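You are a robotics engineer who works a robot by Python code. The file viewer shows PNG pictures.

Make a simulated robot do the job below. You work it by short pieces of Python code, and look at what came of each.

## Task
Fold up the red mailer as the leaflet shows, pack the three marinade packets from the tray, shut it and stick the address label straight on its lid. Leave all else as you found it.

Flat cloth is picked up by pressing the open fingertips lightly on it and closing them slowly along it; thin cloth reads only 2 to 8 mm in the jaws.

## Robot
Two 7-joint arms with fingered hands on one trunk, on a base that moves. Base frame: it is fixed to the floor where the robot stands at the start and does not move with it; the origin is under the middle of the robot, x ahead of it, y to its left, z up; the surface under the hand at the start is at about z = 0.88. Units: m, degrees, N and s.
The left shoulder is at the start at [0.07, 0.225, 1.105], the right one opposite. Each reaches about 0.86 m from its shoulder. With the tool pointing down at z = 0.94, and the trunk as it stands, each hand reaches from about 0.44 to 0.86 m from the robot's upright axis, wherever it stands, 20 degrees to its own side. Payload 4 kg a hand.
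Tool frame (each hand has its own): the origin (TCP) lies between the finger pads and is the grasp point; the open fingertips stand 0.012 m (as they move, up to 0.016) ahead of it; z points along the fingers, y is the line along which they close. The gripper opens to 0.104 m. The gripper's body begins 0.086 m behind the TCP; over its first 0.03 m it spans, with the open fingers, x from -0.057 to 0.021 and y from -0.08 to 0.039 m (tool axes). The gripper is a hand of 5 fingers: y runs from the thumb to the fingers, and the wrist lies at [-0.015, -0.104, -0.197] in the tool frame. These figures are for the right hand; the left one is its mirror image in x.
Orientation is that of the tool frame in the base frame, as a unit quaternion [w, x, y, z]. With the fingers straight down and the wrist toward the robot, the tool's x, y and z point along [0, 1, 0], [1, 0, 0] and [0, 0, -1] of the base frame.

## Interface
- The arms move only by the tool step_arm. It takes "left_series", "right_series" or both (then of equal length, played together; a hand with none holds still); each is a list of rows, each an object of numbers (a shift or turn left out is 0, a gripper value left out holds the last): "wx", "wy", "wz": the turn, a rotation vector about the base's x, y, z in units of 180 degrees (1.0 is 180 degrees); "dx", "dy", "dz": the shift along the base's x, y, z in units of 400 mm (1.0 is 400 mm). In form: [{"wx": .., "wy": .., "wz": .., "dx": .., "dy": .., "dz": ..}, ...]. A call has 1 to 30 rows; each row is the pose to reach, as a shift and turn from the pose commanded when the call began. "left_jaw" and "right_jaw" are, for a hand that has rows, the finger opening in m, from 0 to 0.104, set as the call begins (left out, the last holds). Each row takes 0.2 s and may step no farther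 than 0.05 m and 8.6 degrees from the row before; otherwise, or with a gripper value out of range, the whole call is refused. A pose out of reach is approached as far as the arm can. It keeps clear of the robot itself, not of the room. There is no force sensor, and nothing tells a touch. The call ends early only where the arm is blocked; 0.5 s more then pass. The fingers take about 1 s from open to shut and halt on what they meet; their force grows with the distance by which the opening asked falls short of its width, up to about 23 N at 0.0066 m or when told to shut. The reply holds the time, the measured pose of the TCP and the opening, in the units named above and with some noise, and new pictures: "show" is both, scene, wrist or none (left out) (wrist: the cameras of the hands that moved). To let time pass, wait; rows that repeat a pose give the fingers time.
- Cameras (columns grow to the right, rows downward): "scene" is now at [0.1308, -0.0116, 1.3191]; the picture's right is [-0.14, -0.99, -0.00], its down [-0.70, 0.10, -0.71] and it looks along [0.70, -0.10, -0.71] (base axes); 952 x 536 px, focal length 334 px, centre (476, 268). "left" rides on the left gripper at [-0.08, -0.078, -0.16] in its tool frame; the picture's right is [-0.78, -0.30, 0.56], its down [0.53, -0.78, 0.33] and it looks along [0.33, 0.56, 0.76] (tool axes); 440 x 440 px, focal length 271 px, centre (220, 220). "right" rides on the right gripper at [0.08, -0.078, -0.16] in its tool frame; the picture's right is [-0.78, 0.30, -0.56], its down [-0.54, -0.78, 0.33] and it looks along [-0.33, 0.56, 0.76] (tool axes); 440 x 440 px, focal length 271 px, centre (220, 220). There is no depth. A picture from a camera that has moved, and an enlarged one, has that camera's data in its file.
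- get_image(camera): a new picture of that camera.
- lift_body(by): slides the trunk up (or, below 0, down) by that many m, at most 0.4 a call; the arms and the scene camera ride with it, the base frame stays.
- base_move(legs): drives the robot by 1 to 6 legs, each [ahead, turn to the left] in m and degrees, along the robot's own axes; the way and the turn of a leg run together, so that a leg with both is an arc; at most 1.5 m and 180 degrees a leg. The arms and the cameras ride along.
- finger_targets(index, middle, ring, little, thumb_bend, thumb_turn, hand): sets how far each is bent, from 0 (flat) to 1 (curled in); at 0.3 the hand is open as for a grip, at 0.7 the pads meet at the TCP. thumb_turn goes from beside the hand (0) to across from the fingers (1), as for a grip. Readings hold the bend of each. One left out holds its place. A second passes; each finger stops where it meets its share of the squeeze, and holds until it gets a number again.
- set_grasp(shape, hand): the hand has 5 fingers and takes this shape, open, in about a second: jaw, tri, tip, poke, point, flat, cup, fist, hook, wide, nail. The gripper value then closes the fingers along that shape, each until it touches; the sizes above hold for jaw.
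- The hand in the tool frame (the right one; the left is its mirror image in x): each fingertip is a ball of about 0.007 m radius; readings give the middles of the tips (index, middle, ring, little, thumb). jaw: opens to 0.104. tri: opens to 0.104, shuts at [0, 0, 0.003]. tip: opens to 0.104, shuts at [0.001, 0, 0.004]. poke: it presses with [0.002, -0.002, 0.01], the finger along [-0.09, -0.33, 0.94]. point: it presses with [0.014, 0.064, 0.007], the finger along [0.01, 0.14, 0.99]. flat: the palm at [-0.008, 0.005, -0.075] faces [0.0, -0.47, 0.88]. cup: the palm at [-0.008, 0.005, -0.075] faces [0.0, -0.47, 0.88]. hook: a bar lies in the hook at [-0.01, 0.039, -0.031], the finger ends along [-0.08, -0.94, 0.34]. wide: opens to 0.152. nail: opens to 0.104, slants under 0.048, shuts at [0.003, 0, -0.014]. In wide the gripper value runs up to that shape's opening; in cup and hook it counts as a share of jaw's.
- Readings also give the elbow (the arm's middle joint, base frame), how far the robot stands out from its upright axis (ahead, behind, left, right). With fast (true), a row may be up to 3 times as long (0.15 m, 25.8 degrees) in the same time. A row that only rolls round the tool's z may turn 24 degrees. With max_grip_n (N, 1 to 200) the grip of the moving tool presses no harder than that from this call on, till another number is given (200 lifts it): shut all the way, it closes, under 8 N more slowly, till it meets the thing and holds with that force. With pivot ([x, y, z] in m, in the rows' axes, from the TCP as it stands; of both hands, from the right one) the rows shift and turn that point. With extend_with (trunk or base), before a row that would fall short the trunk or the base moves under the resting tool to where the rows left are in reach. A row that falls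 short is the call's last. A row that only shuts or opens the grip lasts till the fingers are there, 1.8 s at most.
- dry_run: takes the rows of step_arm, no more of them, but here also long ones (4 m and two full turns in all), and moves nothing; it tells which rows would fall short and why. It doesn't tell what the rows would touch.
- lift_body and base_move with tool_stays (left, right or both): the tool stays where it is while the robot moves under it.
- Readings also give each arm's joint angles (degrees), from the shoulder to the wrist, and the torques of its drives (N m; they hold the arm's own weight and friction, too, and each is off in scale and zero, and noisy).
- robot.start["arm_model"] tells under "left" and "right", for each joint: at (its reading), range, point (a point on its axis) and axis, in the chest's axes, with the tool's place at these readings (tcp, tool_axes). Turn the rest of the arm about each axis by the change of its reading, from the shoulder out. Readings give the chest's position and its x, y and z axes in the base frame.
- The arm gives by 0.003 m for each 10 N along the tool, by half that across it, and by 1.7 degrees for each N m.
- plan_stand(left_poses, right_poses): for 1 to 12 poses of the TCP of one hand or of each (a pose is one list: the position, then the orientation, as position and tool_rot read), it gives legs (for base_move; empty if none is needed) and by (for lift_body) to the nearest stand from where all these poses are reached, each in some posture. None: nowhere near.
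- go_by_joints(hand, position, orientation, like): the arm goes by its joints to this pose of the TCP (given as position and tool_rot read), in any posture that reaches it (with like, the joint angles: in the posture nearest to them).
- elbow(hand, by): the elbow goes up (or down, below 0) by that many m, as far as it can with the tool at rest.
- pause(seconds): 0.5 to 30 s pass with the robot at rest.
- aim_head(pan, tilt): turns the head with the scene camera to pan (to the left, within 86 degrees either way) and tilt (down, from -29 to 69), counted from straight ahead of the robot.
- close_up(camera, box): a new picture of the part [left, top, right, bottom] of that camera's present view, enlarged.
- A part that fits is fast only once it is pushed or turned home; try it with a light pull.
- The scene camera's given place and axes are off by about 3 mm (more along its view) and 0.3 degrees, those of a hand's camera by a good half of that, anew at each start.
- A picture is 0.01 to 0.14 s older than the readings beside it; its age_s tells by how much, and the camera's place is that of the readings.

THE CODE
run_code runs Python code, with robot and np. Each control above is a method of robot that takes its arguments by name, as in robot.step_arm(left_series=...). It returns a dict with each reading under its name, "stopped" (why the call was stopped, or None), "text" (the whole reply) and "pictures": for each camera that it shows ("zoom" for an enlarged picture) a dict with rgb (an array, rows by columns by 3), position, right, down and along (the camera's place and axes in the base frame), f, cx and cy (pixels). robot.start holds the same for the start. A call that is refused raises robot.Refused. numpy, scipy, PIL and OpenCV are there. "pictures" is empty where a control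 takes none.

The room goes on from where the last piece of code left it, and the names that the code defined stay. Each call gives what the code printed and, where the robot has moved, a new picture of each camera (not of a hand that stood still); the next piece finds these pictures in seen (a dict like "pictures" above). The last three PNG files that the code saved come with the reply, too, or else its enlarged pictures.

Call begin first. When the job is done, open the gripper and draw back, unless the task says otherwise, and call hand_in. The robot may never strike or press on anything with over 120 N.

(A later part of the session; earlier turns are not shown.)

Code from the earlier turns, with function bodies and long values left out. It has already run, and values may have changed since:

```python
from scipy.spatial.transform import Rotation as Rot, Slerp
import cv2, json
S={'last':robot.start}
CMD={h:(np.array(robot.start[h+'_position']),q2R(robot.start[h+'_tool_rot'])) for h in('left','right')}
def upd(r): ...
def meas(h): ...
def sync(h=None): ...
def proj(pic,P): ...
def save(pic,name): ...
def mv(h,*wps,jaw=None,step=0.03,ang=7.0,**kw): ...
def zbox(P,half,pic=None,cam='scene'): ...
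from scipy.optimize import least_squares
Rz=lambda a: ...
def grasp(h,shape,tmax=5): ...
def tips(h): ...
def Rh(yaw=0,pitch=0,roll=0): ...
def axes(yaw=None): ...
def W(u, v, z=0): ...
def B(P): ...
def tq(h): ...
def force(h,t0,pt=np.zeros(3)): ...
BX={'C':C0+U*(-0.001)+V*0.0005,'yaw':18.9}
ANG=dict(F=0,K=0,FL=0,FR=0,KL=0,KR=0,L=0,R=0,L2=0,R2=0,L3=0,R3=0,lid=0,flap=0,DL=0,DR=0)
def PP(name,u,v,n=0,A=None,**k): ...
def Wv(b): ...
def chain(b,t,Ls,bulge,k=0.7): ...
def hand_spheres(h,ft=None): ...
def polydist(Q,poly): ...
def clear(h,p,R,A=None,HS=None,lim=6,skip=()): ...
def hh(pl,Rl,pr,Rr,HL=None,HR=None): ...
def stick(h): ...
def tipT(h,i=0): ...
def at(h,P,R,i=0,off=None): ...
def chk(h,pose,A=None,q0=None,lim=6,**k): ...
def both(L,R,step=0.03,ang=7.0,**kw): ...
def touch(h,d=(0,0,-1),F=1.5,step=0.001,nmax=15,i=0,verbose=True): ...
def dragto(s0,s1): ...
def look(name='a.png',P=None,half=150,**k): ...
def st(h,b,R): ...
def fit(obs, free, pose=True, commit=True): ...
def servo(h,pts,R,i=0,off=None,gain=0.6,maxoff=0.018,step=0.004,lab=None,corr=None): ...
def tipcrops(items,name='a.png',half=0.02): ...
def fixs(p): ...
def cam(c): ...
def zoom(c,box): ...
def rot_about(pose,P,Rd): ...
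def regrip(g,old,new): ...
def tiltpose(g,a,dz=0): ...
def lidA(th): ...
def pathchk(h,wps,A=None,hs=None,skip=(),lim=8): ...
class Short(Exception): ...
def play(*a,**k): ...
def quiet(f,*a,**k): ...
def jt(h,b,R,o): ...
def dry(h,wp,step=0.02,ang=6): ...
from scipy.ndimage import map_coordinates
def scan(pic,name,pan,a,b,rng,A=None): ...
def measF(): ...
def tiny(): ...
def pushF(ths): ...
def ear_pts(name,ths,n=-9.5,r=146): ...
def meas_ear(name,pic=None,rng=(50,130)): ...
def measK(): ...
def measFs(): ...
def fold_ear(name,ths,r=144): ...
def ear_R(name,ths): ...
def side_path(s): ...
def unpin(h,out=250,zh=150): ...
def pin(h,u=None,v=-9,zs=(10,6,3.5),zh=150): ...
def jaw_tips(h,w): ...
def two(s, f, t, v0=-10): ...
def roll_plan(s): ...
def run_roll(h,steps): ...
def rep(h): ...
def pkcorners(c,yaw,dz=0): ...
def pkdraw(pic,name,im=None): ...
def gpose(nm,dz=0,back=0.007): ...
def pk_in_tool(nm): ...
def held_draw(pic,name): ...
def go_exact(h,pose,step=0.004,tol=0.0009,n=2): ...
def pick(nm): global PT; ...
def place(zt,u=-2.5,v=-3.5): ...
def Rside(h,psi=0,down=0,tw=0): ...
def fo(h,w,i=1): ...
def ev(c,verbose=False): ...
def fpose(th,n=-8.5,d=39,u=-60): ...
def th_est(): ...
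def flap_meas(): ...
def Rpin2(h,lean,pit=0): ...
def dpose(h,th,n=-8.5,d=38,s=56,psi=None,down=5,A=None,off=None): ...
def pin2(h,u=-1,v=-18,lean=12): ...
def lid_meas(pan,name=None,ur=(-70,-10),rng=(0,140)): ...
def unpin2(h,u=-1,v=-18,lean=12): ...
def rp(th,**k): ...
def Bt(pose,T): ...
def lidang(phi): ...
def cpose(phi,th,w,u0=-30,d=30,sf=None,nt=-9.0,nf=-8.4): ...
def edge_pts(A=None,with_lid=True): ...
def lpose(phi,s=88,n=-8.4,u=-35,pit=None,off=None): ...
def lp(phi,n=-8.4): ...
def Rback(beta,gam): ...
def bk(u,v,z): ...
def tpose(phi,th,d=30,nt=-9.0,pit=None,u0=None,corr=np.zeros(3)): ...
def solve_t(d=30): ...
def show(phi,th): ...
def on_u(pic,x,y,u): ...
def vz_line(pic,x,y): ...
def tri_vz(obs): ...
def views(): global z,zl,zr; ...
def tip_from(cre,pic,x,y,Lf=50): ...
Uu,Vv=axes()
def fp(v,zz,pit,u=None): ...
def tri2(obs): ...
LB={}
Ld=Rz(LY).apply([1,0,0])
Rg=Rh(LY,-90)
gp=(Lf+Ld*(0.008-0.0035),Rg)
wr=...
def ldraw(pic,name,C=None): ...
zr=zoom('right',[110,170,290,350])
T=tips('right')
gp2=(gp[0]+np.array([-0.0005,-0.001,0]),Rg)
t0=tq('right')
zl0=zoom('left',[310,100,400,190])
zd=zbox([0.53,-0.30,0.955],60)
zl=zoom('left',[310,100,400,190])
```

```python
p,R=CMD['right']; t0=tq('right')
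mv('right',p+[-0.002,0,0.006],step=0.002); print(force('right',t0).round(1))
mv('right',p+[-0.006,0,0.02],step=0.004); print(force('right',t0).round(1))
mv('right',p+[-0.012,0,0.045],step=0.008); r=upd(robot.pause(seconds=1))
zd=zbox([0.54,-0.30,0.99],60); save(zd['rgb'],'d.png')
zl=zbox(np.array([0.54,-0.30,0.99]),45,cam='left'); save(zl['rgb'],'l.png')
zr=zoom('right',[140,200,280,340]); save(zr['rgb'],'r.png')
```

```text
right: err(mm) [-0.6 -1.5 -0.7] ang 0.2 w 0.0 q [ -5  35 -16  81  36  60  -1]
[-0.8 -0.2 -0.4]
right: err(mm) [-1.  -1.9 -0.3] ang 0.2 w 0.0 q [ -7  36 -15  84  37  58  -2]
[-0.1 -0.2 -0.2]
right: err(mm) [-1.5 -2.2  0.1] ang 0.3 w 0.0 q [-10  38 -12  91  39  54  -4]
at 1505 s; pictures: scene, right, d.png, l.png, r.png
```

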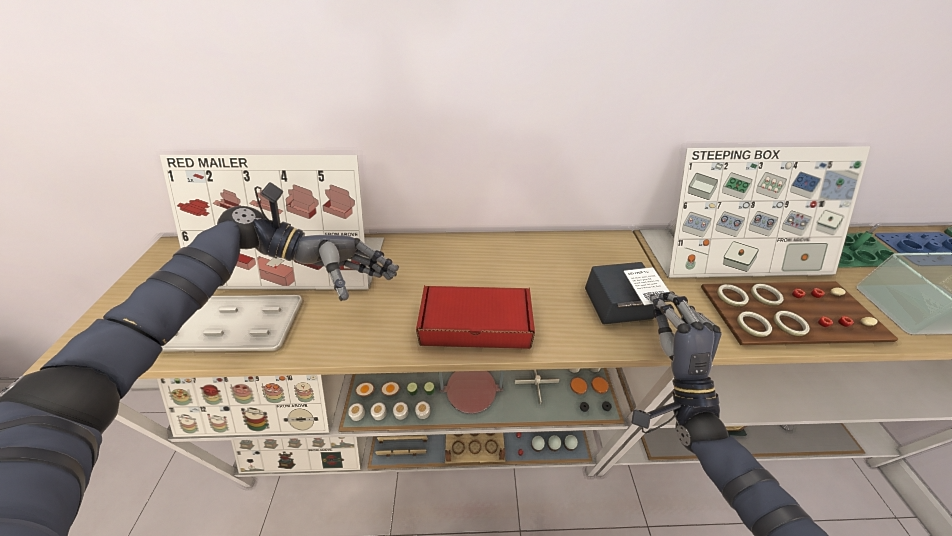

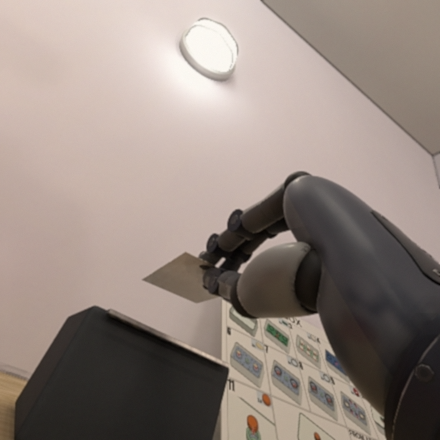

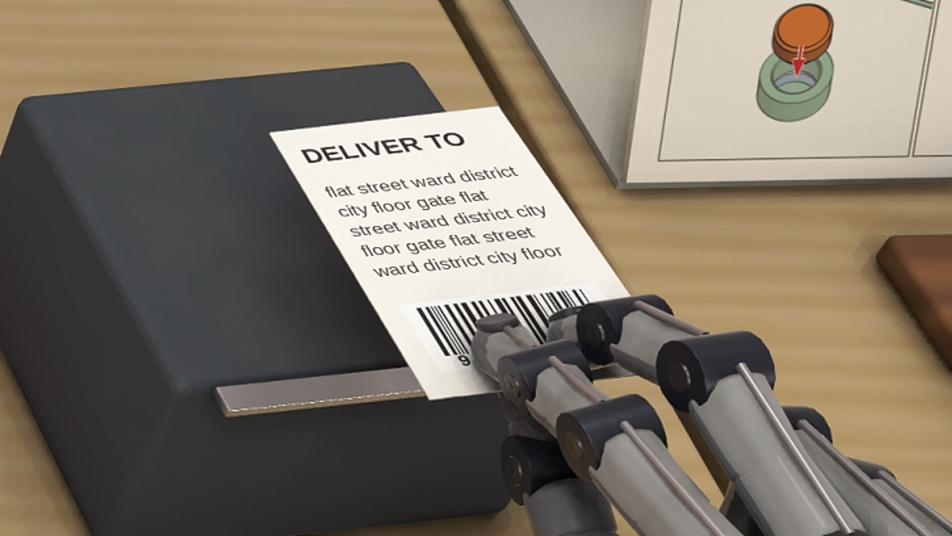

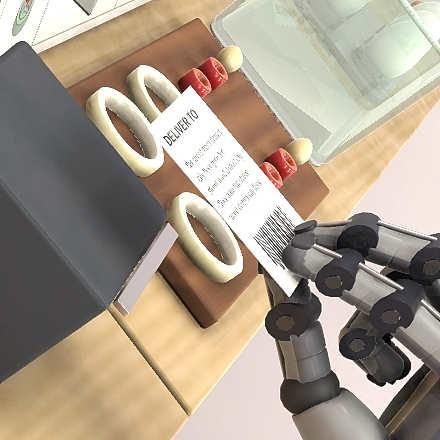

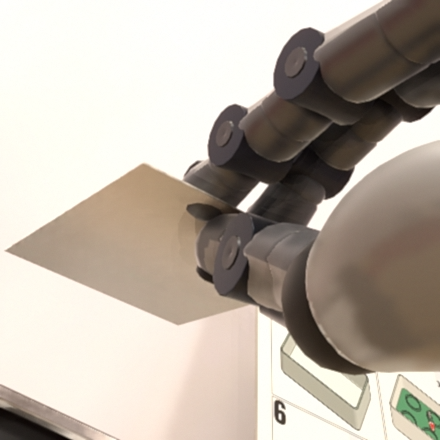

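```python
LW,LL=0.059,0.090
LC={'TL':(LW/2,LL/2),'TR':(-LW/2,LL/2),'BL':(LW/2,-LL/2),'BR':(-LW/2,-LL/2)}   # label frame = tool-like: x left, y normal(up), z along
def lab_corner(x,k): return x[:3]+Rot.from_rotvec(x[3:6]).apply([LC[k][0],0,LC[k][1]])
def fit_label(obs,x0=None):
    pm,Rm=meas('right')
    def f(x): return np.concatenate([(proj(pic,pm+Rm.apply(lab_corner(x,k)))-[a,b_])/pic['f']*np.linalg.norm(np.array(pic['position'])-pm)*1000*wt for pic,k,a,b_,wt in obs])
    s=least_squares(f,[0,0,0.04,0,0,0] if x0 is None else x0); print('centre',(s.x[:3]*1000).round(1),'rot',np.degrees(s.x[3:]).round(1),'res mm',f(s.x).round(1)); return s.x
XL=fit_label([(zd,'TL',269,133,1),(zd,'TR',497,106,1),(zd,'BL',429,400,1),(zl,'TL',149,129,1),(zl,'TR',190,86,1),(zl,'BL',290,296,1),(zr,'TL',5,250,1),(zr,'BL',144,163,1),(zr,'TR',178,324,1)])
def label_pose(uc,vfar,zfar,tilt,dyaw=0):
    # TCP pose that puts the label's far edge centre at (uc,vfar,zfar), sloping down away from the robot by tilt
    Rlab=Rh(BX['yaw']+dyaw,-90+tilt); R=Rlab*Rot.from_rotvec(XL[3:]).inv()
    far=(lab_corner(XL,'TL')+lab_corner(XL,'TR'))/2
    return (W(uc,vfar,zfar)-R.apply(far),R)
hov=label_pose(17,44,85,18)
wr=[(np.array([0.495,-0.16,1.02]),Rh(2,-82)),hov]
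print(B(hov[0]),pathchk('right',wr),hh(*meas('left'),*hov)); assert dry('right',wr+[label_pose(17,44,57,18)])
sync('right'); mv('right',*wr,step=0.015); go_exact('right',hov); sync('right')
grasp('left','tip'); sync('left'); play(L=[CMD['left']]*4,lj=0.024); r=upd(robot.pause(seconds=1)); sync('left'); print(S['last']['left_fingertips'])
```

```text
centre [-0.6  0.3 41.7] rot [ 1.8 -1.3 -4.2] res mm [ 2.3 -2.5  1.9 -2.6  3.5 -2.3 -0.4  1.4  0.   2.4 -0.1  2.1 -2.6  0.1 -3.4  0.1 -3.  -0.1]
right path {}
[ 17.3 -39.  110.2] {} (165.1, 'idx3', 'idx3')
every row is in reach
right: err(mm) [ 0.9  1.4 -1.3] ang 0.5 w 0.0 q [ -8  -3 -34 101  57  38 -68]
err [ 0.8  0.2 -1.3]
left: err(mm) [0. 0. 0.] ang 0.0 w 0.0236 q [ 51  44 -45  70 118 -79   9]
[[-0.0003, 0.0187, 0.0041], [0.0093, -0.0035, -0.0477], [0.0248, -0.0064, -0.0546], [0.0364, -0.0082, -0.0622], [0.0004, -0.02, 0.0034]]
at 1517 s; pictures: scene, right, left
```

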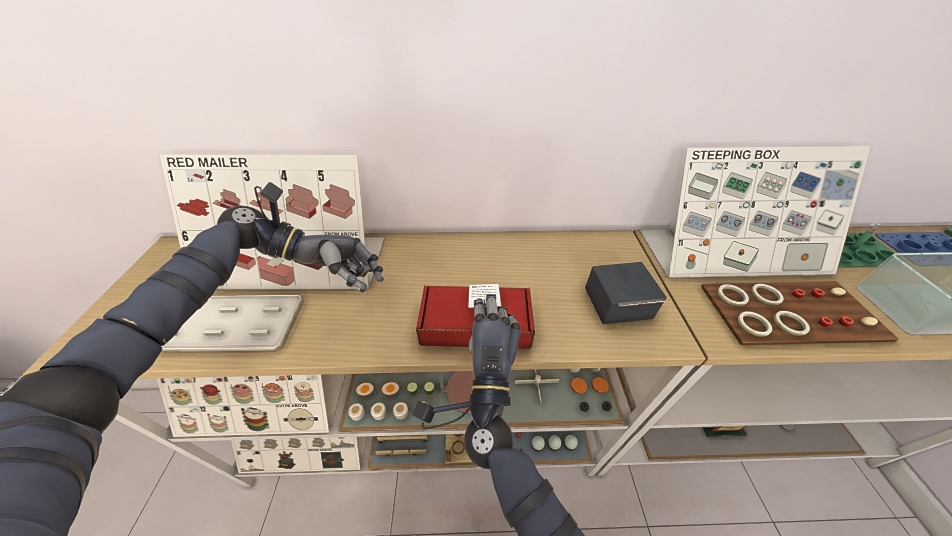

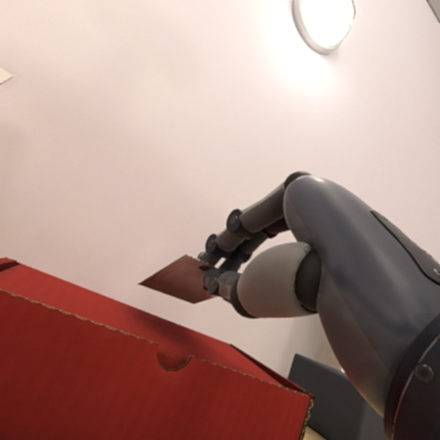

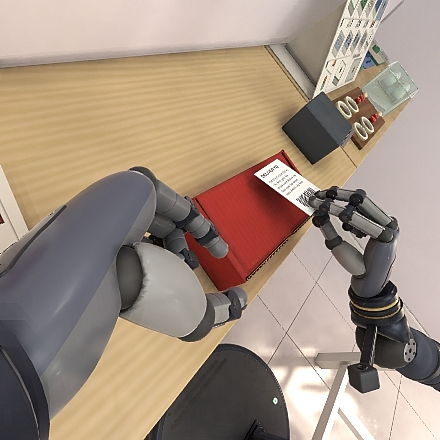

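```python
zd=zbox(W(0,0,65),72); save(zd['rgb'],'d.png')
zl=zoom('left',[200,130,340,270]); save(zl['rgb'],'l.png')
zr=zoom('right',[120,210,250,340]); save(zr['rgb'],'r.png')
```

```text
at 1517 s; pictures: d.png, l.png, r.png
```

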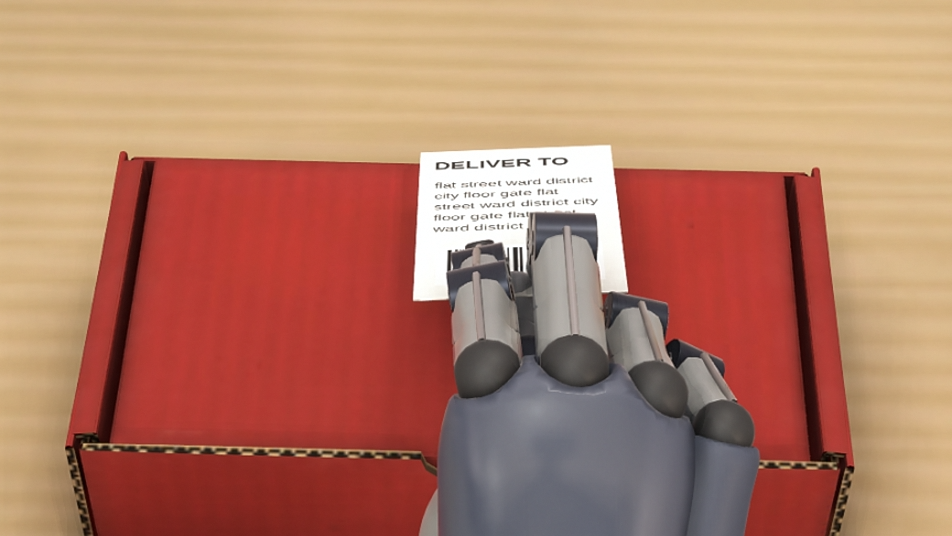

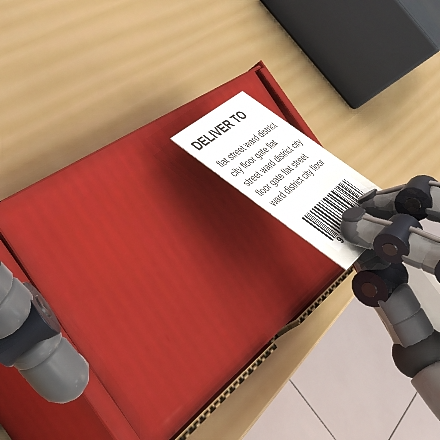

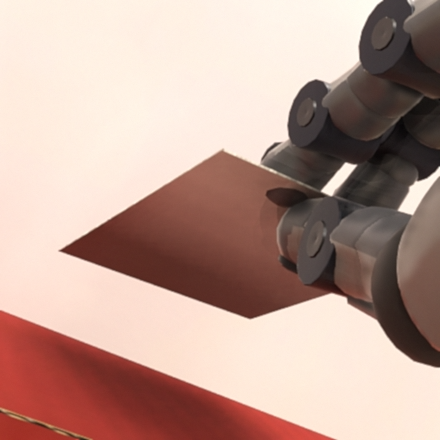

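```python
print(zd['rgb'].shape,zd['f'],zd['cx'],zd['cy'])
def white_mask(pic):
    im=np.asarray(pic['rgb']).astype(int); m=((im.min(2)>185)&(im.max(2)-im.min(2)<45)).astype(np.uint8); return m
def lab_edges(pic,C,edges=(('TL','TR'),('TL','BL'),('TR','BR')),srng=14,span=(0.08,0.92)):
    im=np.asarray(pic['rgb']).astype(float)[...,2]; out=[]; cen=np.mean([proj(pic,C[k]) for k in C],0)
    for a,b_ in edges:
        pa,pb=np.array(proj(pic,C[a])),np.array(proj(pic,C[b_])); t=(pb-pa)/np.linalg.norm(pb-pa); n=np.array([-t[1],t[0]]); n*=np.sign(n@((pa+pb)/2-cen))
        for s in np.linspace(*span,24):
            p=pa+(pb-pa)*s; d=np.arange(-srng,srng+.01,0.25); q=p[None]+d[:,None]*n-0.5
            v=map_coordinates(im,[q[:,1],q[:,0]],order=1,mode='nearest'); g=v[:-8]-v[8:]
            ok=(v[:-8]>190); g=np.where(ok,g,0); idx=np.where(g>0.6*g.max())[0]
            if g.max()<40: continue
            last=idx[idx>idx.max()-12]; i=(last*g[last]).sum()/g[last].sum()
            out.append(((a,b_),p+(d[0]+(i+4)*0.25)*n))
    return out
def corners_w(x):
    pm,Rm=meas('right'); return {k:pm+Rm.apply(lab_corner(x,k)) for k in LC}
def fit_edges(pics,x0,cf=corners_w,srng=(22,8,4)):
    x=np.array(x0,float)
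    for sr in srng:
        E=[(pic,lab_edges(pic,cf(x),ed,sr,sp)) for pic,ed,sp in pics]
        def f(x):
            C=cf(x); r=[]
            for pic,es in E:
                P={k:np.array(proj(pic,C[k])) for k in C}; sc=np.linalg.norm(np.array(pic['position'])-C['TL'])/pic['f']*1000
                for (a,b_),p in es:
                    t=P[b_]-P[a]; t/=np.linalg.norm(t); r.append(((p-P[a])[0]*t[1]-(p-P[a])[1]*t[0])*sc)
            return np.array(r)
        s=least_squares(f,x,loss='soft_l1',f_scale=0.5,x_scale=[0.001]*3+[0.01]*(len(x)-3)); x=s.x
    print('n',len(s.fun),'rms mm',np.sqrt(np.median(s.fun**2)).round(2)); return x
ED=(('TL','TR'),('TL','BL'),('TR','BR'))
XL2=fit_edges([(zd,ED,(0.08,0.9)),(zl,ED,(0.08,0.8))],XL); print((XL2[:3]*1000).round(1),np.degrees(XL2[3:]).round(1))
C=corners_w(XL2); print({k:B(v).round(1).tolist() for k,v in C.items()})
CC=[C[k] for k in ('TL','TR','BR','BL')]; ldraw(zd,'d.png',CC); ldraw(zl,'l.png',CC); ldraw(zr,'r.png',CC)
```

```text
(536, 952, 3) 2210.3 446.44378 50.951499999999996
n 144 rms mm 0.32
[-0.2 -1.  43.4] [ 6.6 -1.1 -9.1]
{'TL': [-13.6, 43.2, 75.9], 'TR': [45.2, 45.2, 80.4], 'BL': [-13.5, -39.6, 111.1], 'BR': [45.3, -37.6, 115.7]}
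at 1517 s; pictures: d.png, l.png, r.png
```

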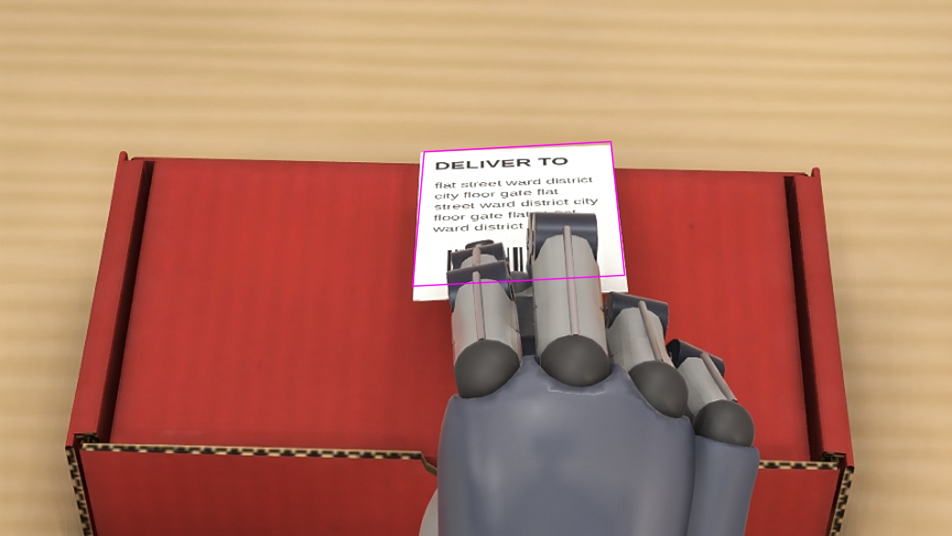

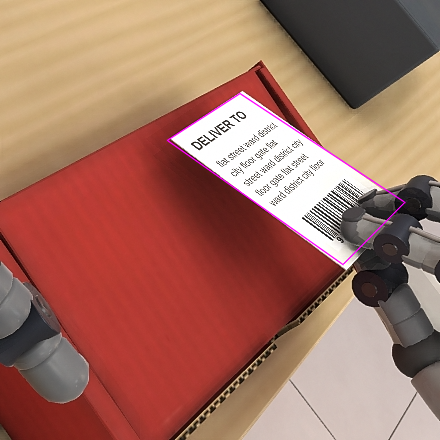

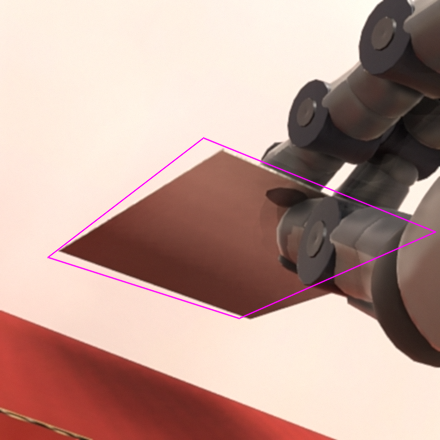

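```python
def edges2(pic,P,spec,srng,sign):
    im=np.asarray(pic['rgb']).astype(float)[...,2]; out=[]; cen=np.mean(list(P.values()),0)
    for a,b_,s0,s1,n_ in spec:
        pa,pb=P[a],P[b_]; t=(pb-pa)/np.linalg.norm(pb-pa); n=np.array([-t[1],t[0]]); n*=np.sign(n@((pa+pb)/2-cen))
        for s in np.linspace(s0,s1,n_):
            p=pa+(pb-pa)*s; d=np.arange(-srng,srng+.01,0.25); q=p[None]+d[:,None]*n-0.5
            v=map_coordinates(im,[q[:,1],q[:,0]],order=1,mode='nearest'); g=sign*(v[:-10]-v[10:])
            if g.max()<40: continue
            idx=np.where(g>0.5*g.max())[0]; last=idx[idx>idx.max()-14]; i=(last*g[last]).sum()/g[last].sum()
            out.append(((a,b_),p+(d[0]+(i+5)*0.25)*n))
    return out
def fit3(views,x0,dims=None,srng=(22,10,6)):
    pm,Rm=meas('right'); x=np.r_[x0,LW,LL,np.zeros(2*len(views))]
    def PC(x,i):
        pic=views[i][0]; R=Rot.from_rotvec(x[3:6]); w,l=(x[6],x[7]) if dims is None else dims; sc=np.linalg.norm(np.array(pic['position'])-pm)/pic['f']
        return {k:np.array(proj(pic,pm+Rm.apply(x[:3]+R.apply([np.sign(LC[k][0])*w/2,0,np.sign(LC[k][1])*l/2]))))+x[8+2*i:10+2*i]/sc for k in LC},sc*1000
    for sr in srng:
        E=[edges2(v[0],PC(x,i)[0],v[1],sr,v[2]) for i,v in enumerate(views)]
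        def f(x):
            r=[]
            for i,es in enumerate(E):
                P,sc=PC(x,i)
                for (a,b_),p in es:
                    t=P[b_]-P[a]; t/=np.linalg.norm(t); r.append(((p-P[a])[0]*t[1]-(p-P[a])[1]*t[0])*sc)
            return np.r_[r,x[8:]*1000*0.1,(x[6]-LW)*10,(x[7]-LL)*10]
        s=least_squares(f,x,loss='soft_l1',f_scale=0.3,x_scale=[0.001]*3+[0.01]*3+[0.001]*(len(x)-6)); x=s.x
    print('n',len(s.fun),'med',np.median(np.abs(s.fun)).round(2),'centre',(x[:3]*1000).round(1),'rot',np.degrees(x[3:6]).round(1),'dims',(x[6:8]*1000).round(1),'offs',(x[8:]*1000).round(1))
    for i,v in enumerate(views):
        im=np.ascontiguousarray(v[0]['rgb']).copy(); P,_=PC(x,i); pts=np.array([P[k] for k in ('TL','TR','BR','BL')])-0.5
        cv2.polylines(im,[(pts*16).astype(np.int32)],True,(255,0,255),1,cv2.LINE_AA,4); save(im,v[3])
    return x
SD=[('TL','TR',0.05,0.95,20),('TL','BL',0.05,0.9,20),('TR','BR',0.05,0.9,20),('BL','BR',0.03,0.12,6),('BL','BR',0.92,0.97,5)]
SL=[('TL','TR',0.05,0.95,20),('TL','BL',0.05,0.9,20),('TR','BR',0.05,0.7,16)]
SR=[('TL','TR',0.08,0.92,20),('TL','BL',0.1,0.9,20),('TR','BR',0.05,0.35,8),('BL','BR',0.05,0.2,6)]
x0=(XL+XL2)/2
X3=fit3([(zd,SD,1,'d.png'),(zl,SL,1,'l.png'),(zr,SR,-1,'r.png')],x0)
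```

```text
n 189 med 0.07 centre [ 0.  -3.9 41.1] rot [ 4.2 -0.2 -8.2] dims [60.  90.6] offs [ 0.5 -1.1  0.9 -3.3  3.4 -0.7]
at 1517 s; pictures: d.png, l.png, r.png
```

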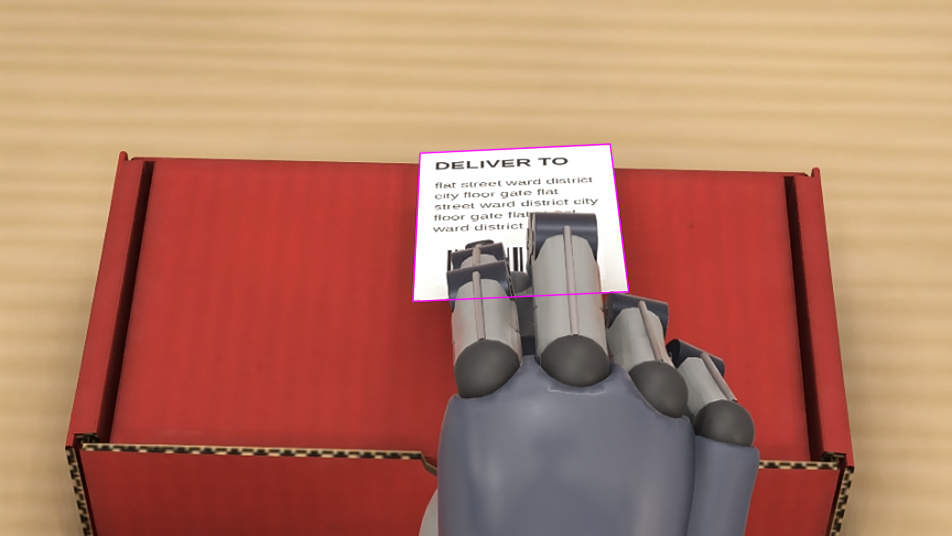

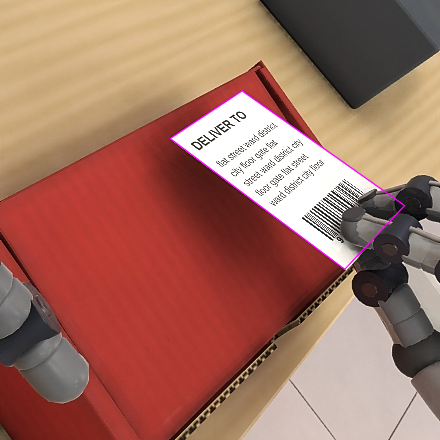

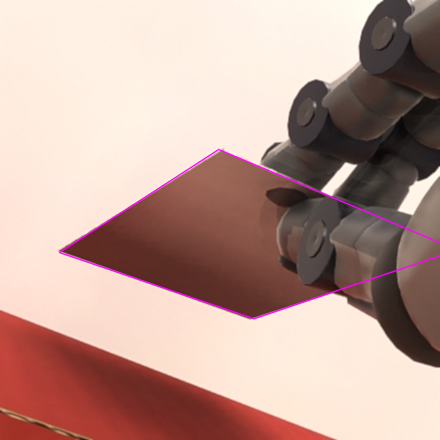

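```python
LW,LL=0.060,0.0905; LC={'TL':(LW/2,LL/2),'TR':(-LW/2,LL/2),'BL':(LW/2,-LL/2),'BR':(-LW/2,-LL/2)}
XL=X3[:6].copy()
h1=label_pose(17,46,63,18); A=dict(ANG,lid=92)
print(B(h1[0]),clear('right',*label_pose(17,46,57.5,18),A=A,lim=15))
sync('right'); go_exact('right',h1,step=0.005); sync('right')
zd=zbox(W(0,0,58),72); zl=zoom('left',[200,130,340,270]); zr=zoom('right',[120,210,250,340])
SR2=[('BL','BR',0.05,0.2,6),('TL','BL',0.55,0.9,10)]
X4=fit3([(zd,SD,1,'d.png'),(zl,SL,1,'l.png')],XL,dims=(LW,LL),srng=(14,8,5)); save(zr['rgb'],'r.png')
C=corners_w(X4[:6]); print({k:B(v).round(1).tolist() for k,v in C.items()})
```

```text
[ 17.5 -36.   90.5] {'F': ('th2', 13.8)}
err [-0.7 -0.4 -0. ]
n 133 med 0.04 centre [ 4.1 -3.3 42.3] rot [ 4.4 -0.9 -5.2] dims [60.  90.5] offs [ 4.  -0.3  3.2 -3.6]
{'TL': [-16.1, 47.4, 65.0], 'TR': [43.9, 46.0, 62.3], 'BL': [-16.9, -38.5, 93.2], 'BR': [43.0, -40.0, 90.6]}
at 1519 s; pictures: scene, right, d.png, l.png, r.png
```

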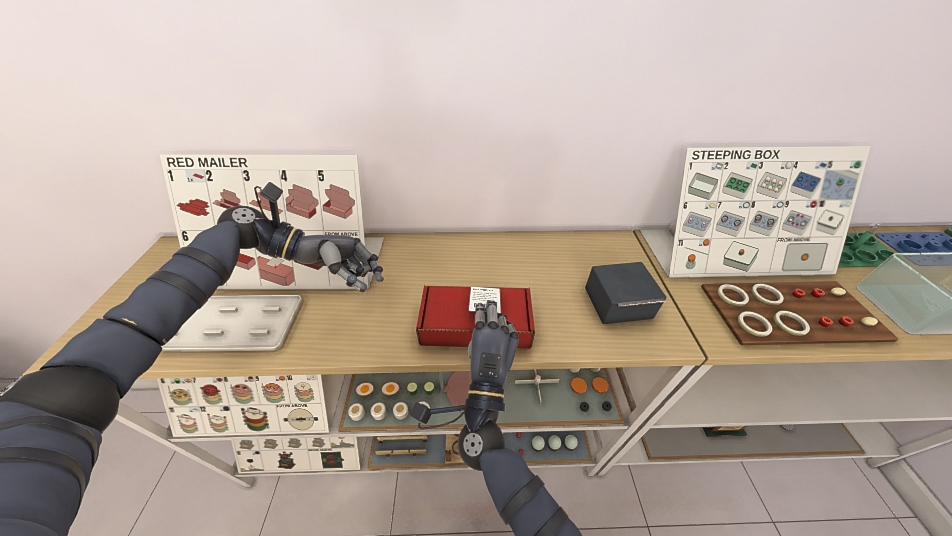

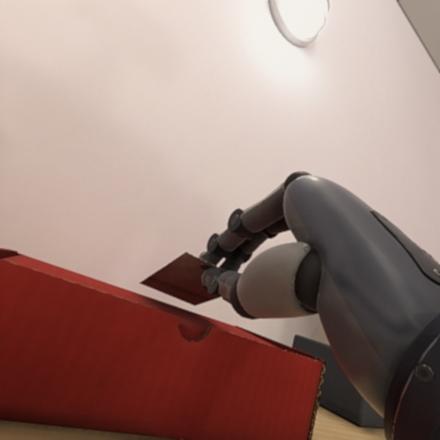

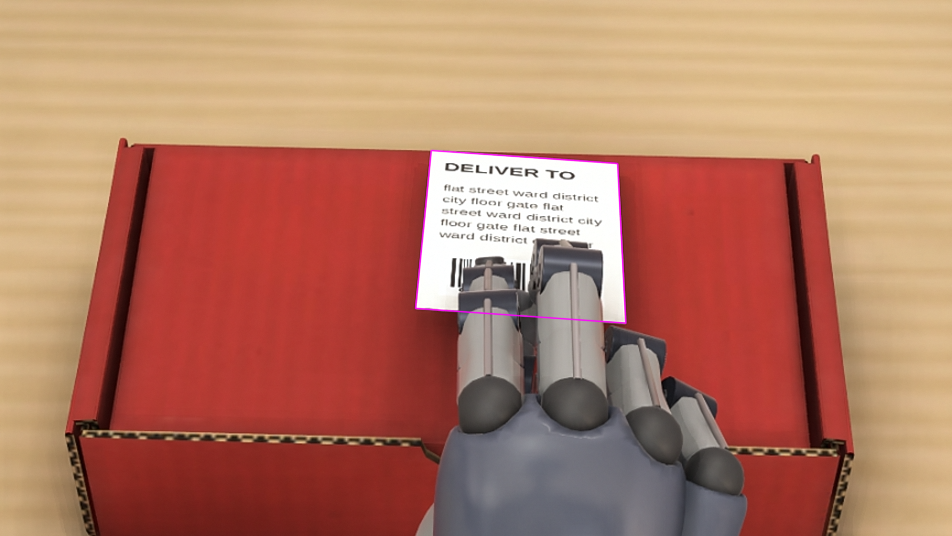

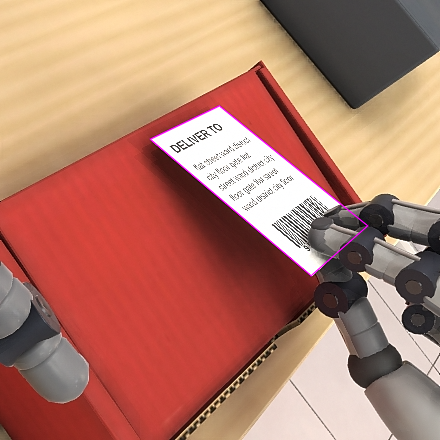

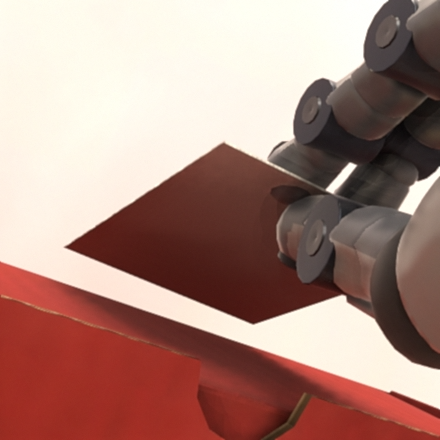

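```python
X4=fit3([(zd,SD,1,'d.png'),(zl,SL,1,'l.png'),(zr,[('TL','TR',0.08,0.92,20),('TL','BL',0.1,0.9,20),('TR','BR',0.05,0.35,8),('BL','BR',0.05,0.2,6)],-1,'r.png')],XL,dims=(LW,LL),srng=(16,8,5))
XL=X4[:6].copy(); C=corners_w(XL); print({k:B(v).round(1).tolist() for k,v in C.items()})
h1=label_pose(17,45.5,61,17); go_exact('right',h1,step=0.003); sync('right')
Rt_=Rh(BX['yaw']-90,0); FTl=np.array(S['last']['left_fingertips']); oLm=(FTl[0]+FTl[4])/2
def lt(v,zz,u=17): return at('left',W(u,v,zz),Rt_,off=oLm)
wl=[(W(-120,10,150),Rside('left',-10,60)),lt(36,130,-20),lt(36,90)]
A=dict(ANG,lid=92); print(pathchk('left',wl,A=A),[hh(*w,*meas('right')) for w in wl+[lt(36,67)]]); assert dry('left',wl+[lt(36,64)])
zd=zbox(W(0,0,58),72); zl=zoom('left',[200,130,340,270]); zr=zoom('right',[120,210,250,340])
X5=fit3([(zd,SD,1,'d.png'),(zl,SL,1,'l.png')],XL,dims=(LW,LL),srng=(12,7,5)); save(zr['rgb'],'r.png')
C=corners_w(X5[:6]); print({k:B(v).round(1).tolist() for k,v in C.items()})
```

```text
n 189 med 0.1 centre [ 1.  -3.4 40.3] rot [ 4.5 -1.  -5.4] dims [60.  90.5] offs [ 1.2 -1.9  0.2 -4.5  3.4 -1.7]
{'TL': [-12.9, 45.4, 64.7], 'TR': [47.0, 43.8, 62.3], 'BL': [-14.0, -40.5, 93.2], 'BR': [46.0, -42.0, 90.8]}
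err [-0.4 -0.3  0.2]
left path {}
{} [(131.5, 'th3', 'idx2'), (65.0, 'idx3', 'idx3'), (52.7, 'idx2', 'mid3'), (49.5, 'idx2', 'mid3')]
every row is in reach
n 133 med 0.04 centre [ 3.8 -2.8 42.3] rot [ 4.4 -0.7 -5.6] dims [60.  90.5] offs [ 4.5  0.1  3.2 -3.3]
{'TL': [-15.3, 47.3, 61.8], 'TR': [44.7, 47.5, 61.9], 'BL': [-15.1, -39.3, 87.9], 'BR': [44.9, -39.2, 88.0]}
at 1520 s; pictures: scene, right, d.png, l.png, r.png
```

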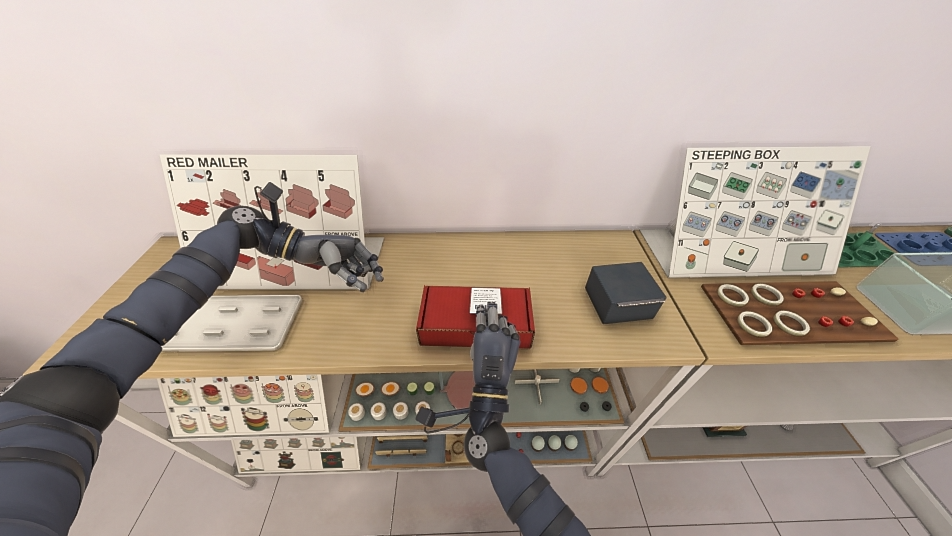

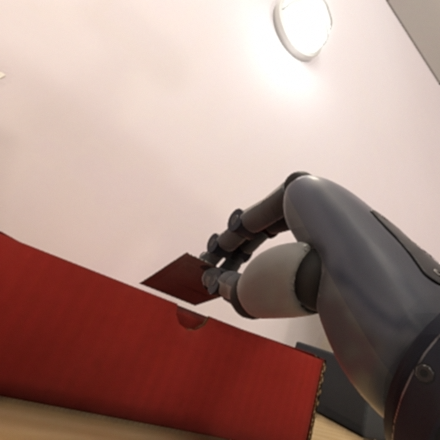

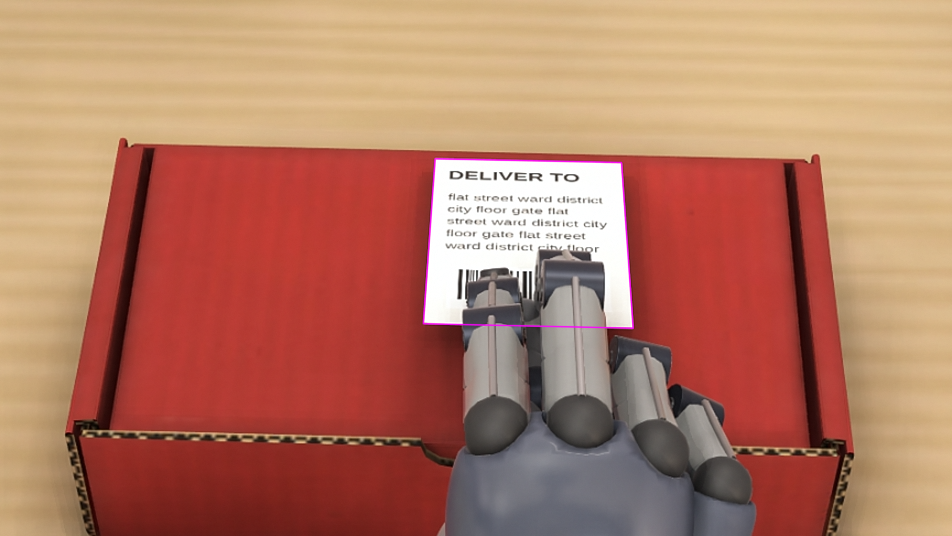

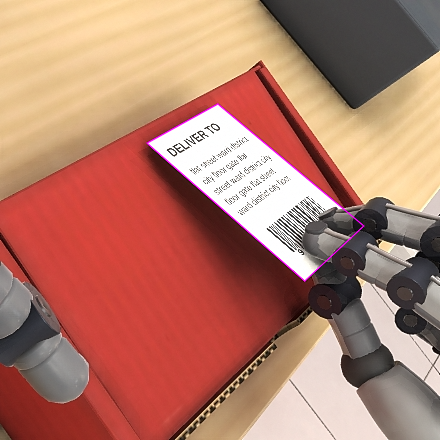

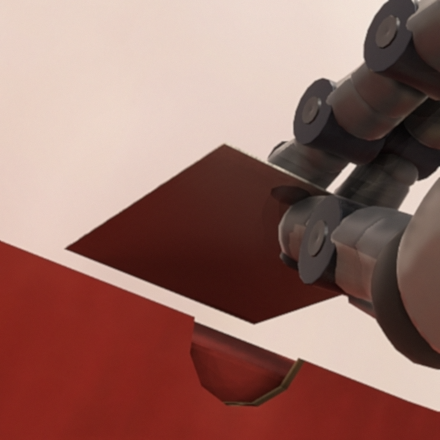

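```python
sync('left'); mv('left',*wl[:2],step=0.02); sync('left'); go_exact('left',lt(35.5,85),step=0.012); sync('left')
print(B(tips('left'))[[0,4]])
sync('right'); go_exact('right',label_pose(17,44.7,57.2,17),step=0.0015); sync('right')
zd=zbox(W(0,0,58),72); save(zd['rgb'],'d.png')
zl=zoom('left',[170,170,330,330]); save(zl['rgb'],'l.png'); zr=zoom('right',[120,210,250,340]); save(zr['rgb'],'r.png')
```

```text
left: err(mm) [ 2.1 -1.2 -0. ] ang 0.2 w 0.0236 q [ 71  18 -63  66  92 -76 -50]
err [-0.1  0.8  0.3]
[[35.5 35.  85. ]
 [-3.2 35.6 85.7]]
err [-1.  -0.1 -0.6]
at 1529 s; pictures: scene, right, left, d.png, l.png, r.png
```

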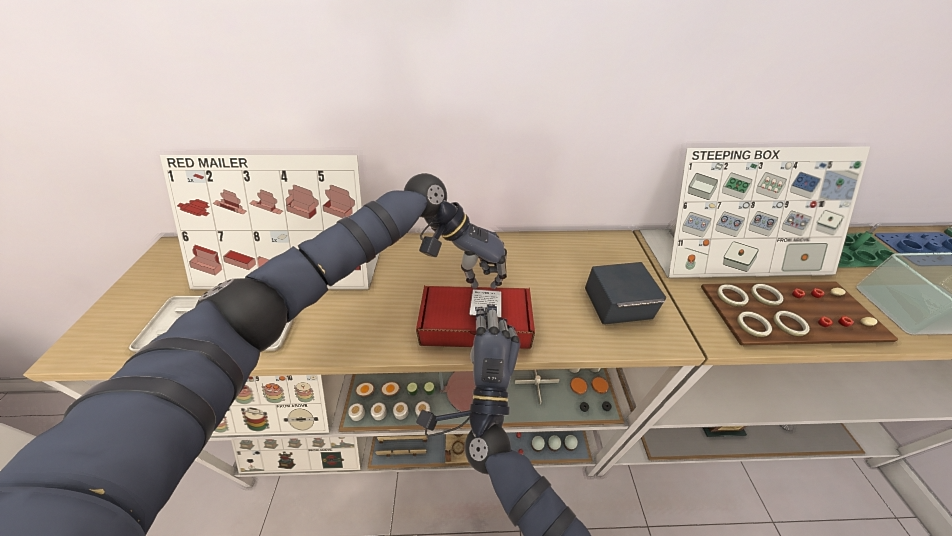

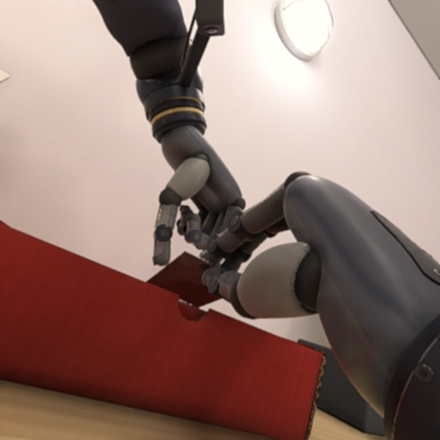

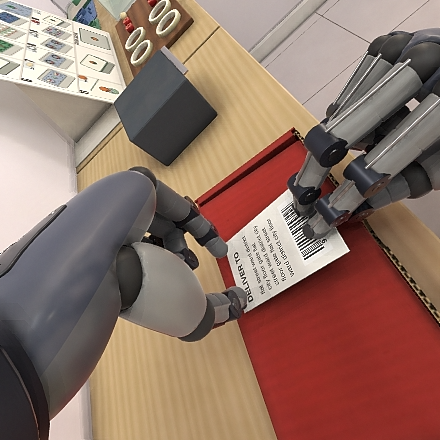

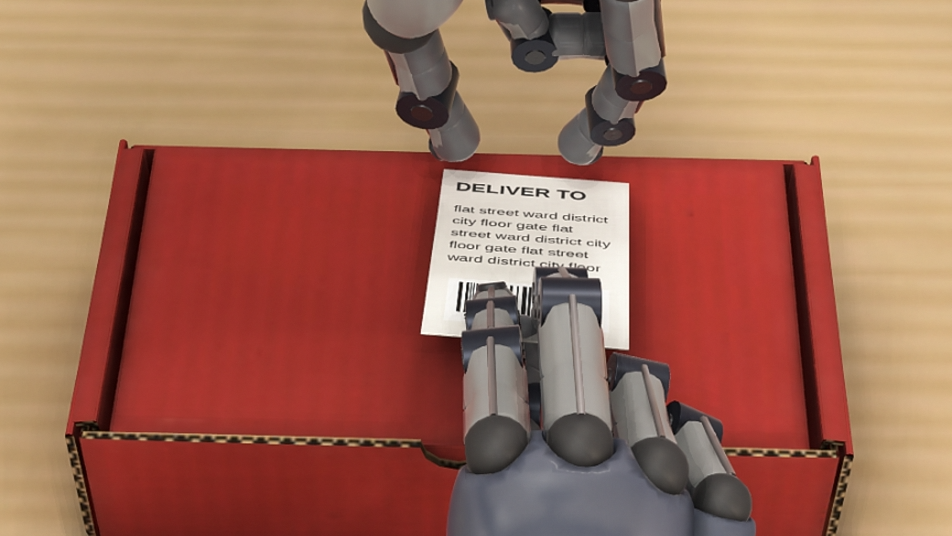

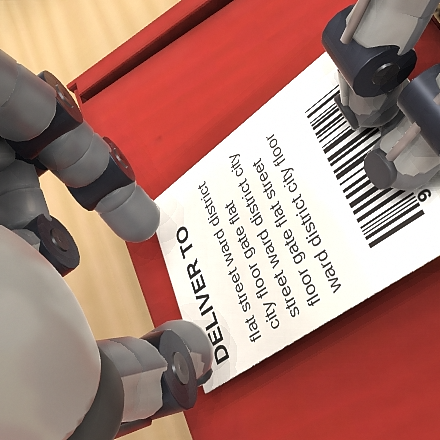

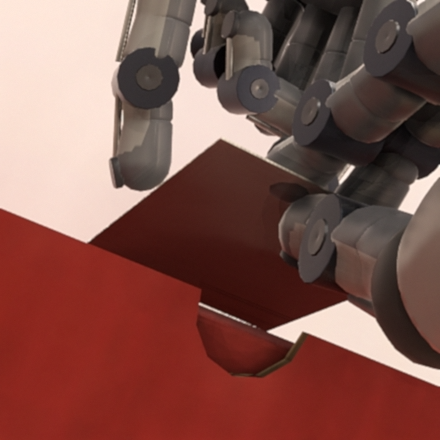

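```python
SL2=[('TL','TR',0.3,0.65,10),('TL','BL',0.08,0.8,20),('TR','BR',0.08,0.85,20)]
SR3=[('TL','BL',0.35,0.9,20),('TR','BR',0.05,0.35,8),('BL','BR',0.05,0.2,6)]
X6=fit3([(zd,SD,1,'d.png'),(zl,SL2,1,'l.png'),(zr,SR3,-1,'r.png')],XL,dims=(LW,LL),srng=(22,10,5))
C=corners_w(X6[:6]); print({k:B(v).round(1).tolist() for k,v in C.items()}); print(S['last']['right_fingertips'])
```

```text
n 159 med 0.11 centre [-0.8  2.6 42.7] rot [ 3.9 -3.7 -3.7] dims [60.  90.5] offs [ 1.2  4.3  2.  -3.5  3.5  4.2]
{'TL': [-9.2, 48.8, 62.7], 'TR': [50.7, 46.2, 61.6], 'BL': [-12.5, -37.9, 88.4], 'BR': [47.4, -40.5, 87.3]}
[[0.0086, 0.0065, 0.0055], [-0.0093, 0.0077, 0.0031], [-0.0252, -0.004, -0.0662], [-0.0368, -0.0054, -0.071], [0.0001, -0.0042, 0.0029]]
at 1529 s; pictures: d.png, l.png, r.png
```

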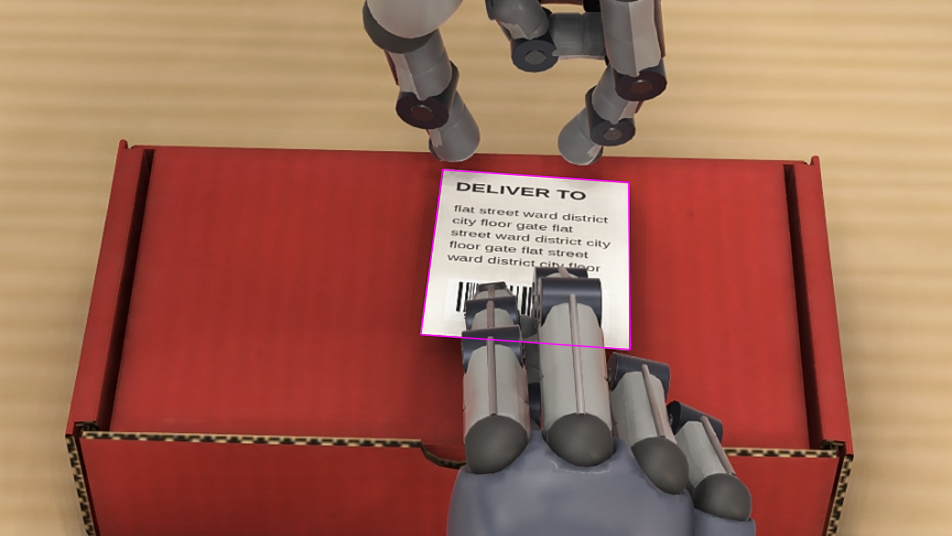

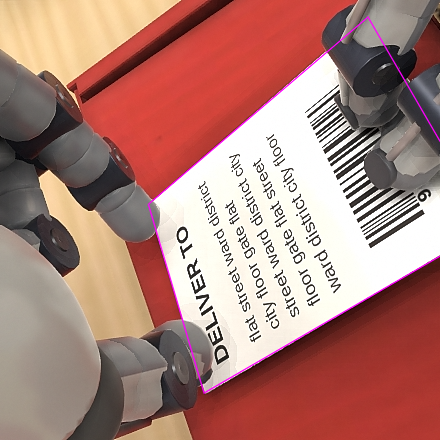

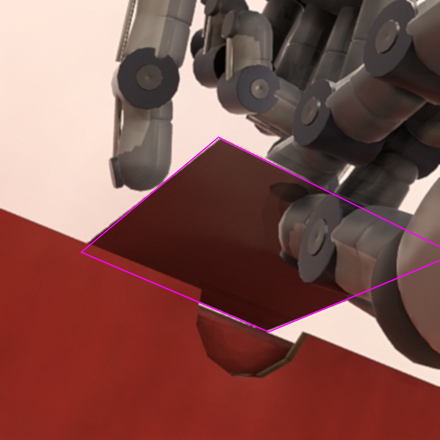

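```python
def lab_meas(save_=True):
    global zd,zl,zr
    zd=zbox(W(0,0,58),72); zl=zoom('left',[170,170,330,330])
    X=fit3([(zd,SD,1,'d.png'),(zl,SL2,1,'l.png')],np.r_[XL[:3],X6[3:6]],dims=(LW,LL),srng=(22,10,5))
    C={k:B(v) for k,v in corners_w(X[:6]).items()}; d=C['TR']-C['TL']; e=C['TL']-C['BL']
    print('yaw',np.degrees(np.arctan2(d[1],d[0])).round(2),np.degrees(np.arctan2(-e[0],e[1])).round(2),'roll dz',d[2].round(1),'tilt',np.degrees(np.arctan2(-e[2],e[1])).round(1)); return X
p,R=CMD['right']; mv('right',p+[0,0,0.002],step=0.002)
g=rot_about(CMD['right'],W(19,0,70),Rz(2.3)); mv('right',(g[0]+Uu*0-np.array(axes()[0])*0.001,g[1]),step=0.002,ang=1)
X7=lab_meas()
```

```text
right: err(mm) [ 0.4  0.6 -0.7] ang 0.2 w 0.0 q [ -3   2 -39  92  55  49 -59]
right: err(mm) [-1.7 -0.3  2.4] ang 0.2 w 0.0 q [ -3   3 -40  94  56  48 -58]
n 123 med 0.09 centre [-0.3  1.5 44. ] rot [ 4.7 -3.5 -3.5] dims [60.  90.5] offs [ 1.8  4.5  1.8 -3.7]
yaw -0.29 0.07 roll dz -1.2 tilt 17.4
at 1530 s; pictures: scene, d.png, l.png
```

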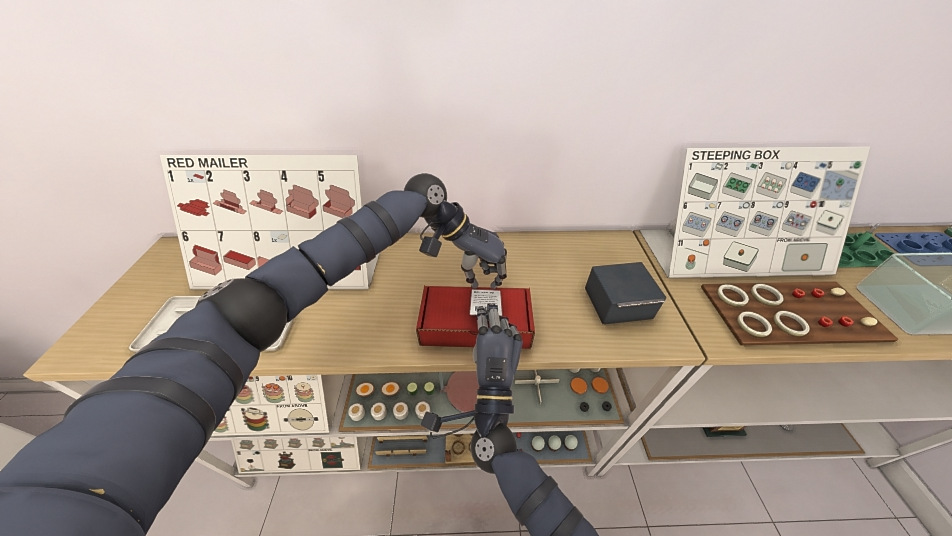

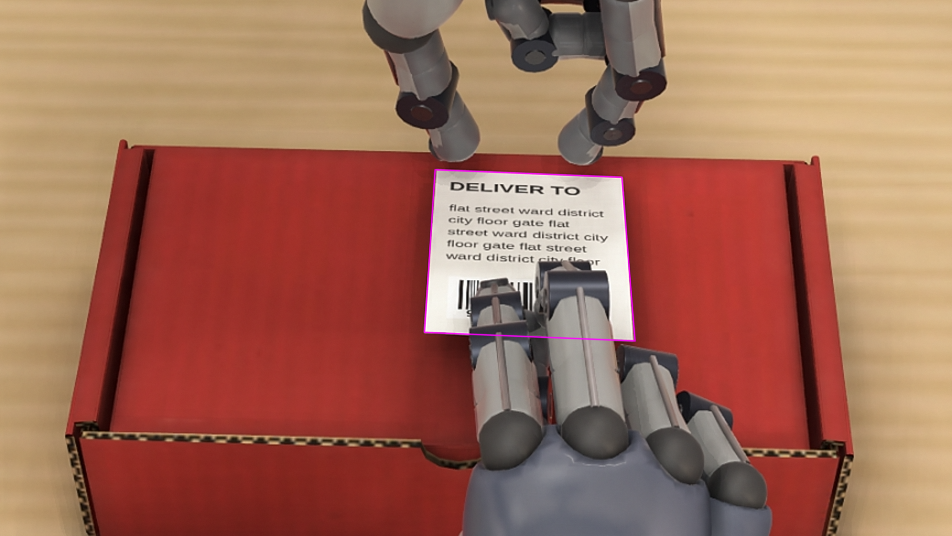

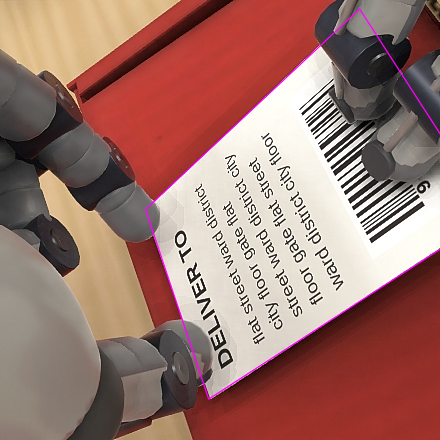

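```python
Uu,Vv=axes(); p,R=CMD['right']; mv('right',p+np.array(Vv)*0.002+[0,0,-0.0035],step=0.0015)
X7=lab_meas()
sync('left'); go_exact('left',lt(35.5,73),step=0.004,n=1); t0l=tq('left'); sync('left')
for zz in (70,68,66.5,65,63.5,62):
    quiet(mv,'left',lt(35.5,zz),step=0.0015); f=force('left',t0l); print(zz,B(tips('left'))[[0,4]].round(1).tolist(),f.round(1))
    if f[2]>3: break
zd=zbox(W(0,0,58),72); save(zd['rgb'],'d2.png'); zl=zoom('left',[170,170,330,330]); save(zl['rgb'],'l2.png')
```

```text
right: err(mm) [ 1.2 -0.3 -1.1] ang 0.2 w 0.0 q [ -3   3 -40  92  55  48 -57]
n 90 med 0.03 centre [ 0.9 -3.8 40.7] rot [ 2.5 -3.7 -4.2] dims [60.  90.5] offs [ 3.7 -2.  -0.7  2.7]
yaw -0.38 -0.26 roll dz -0.6 tilt 15.0
err [ 0.4  0.1 -0.9]
70 [[37.2, 34.1, 70.8], [-1.5, 35.0, 71.5]] [-0.2 -0.2  0.9]
68 [[36.8, 35.3, 71.5], [-1.9, 36.2, 72.2]] [-0.8  1.1  5.4]
at 1534 s; pictures: scene, right, left, l.png, d2.png, l2.png
```

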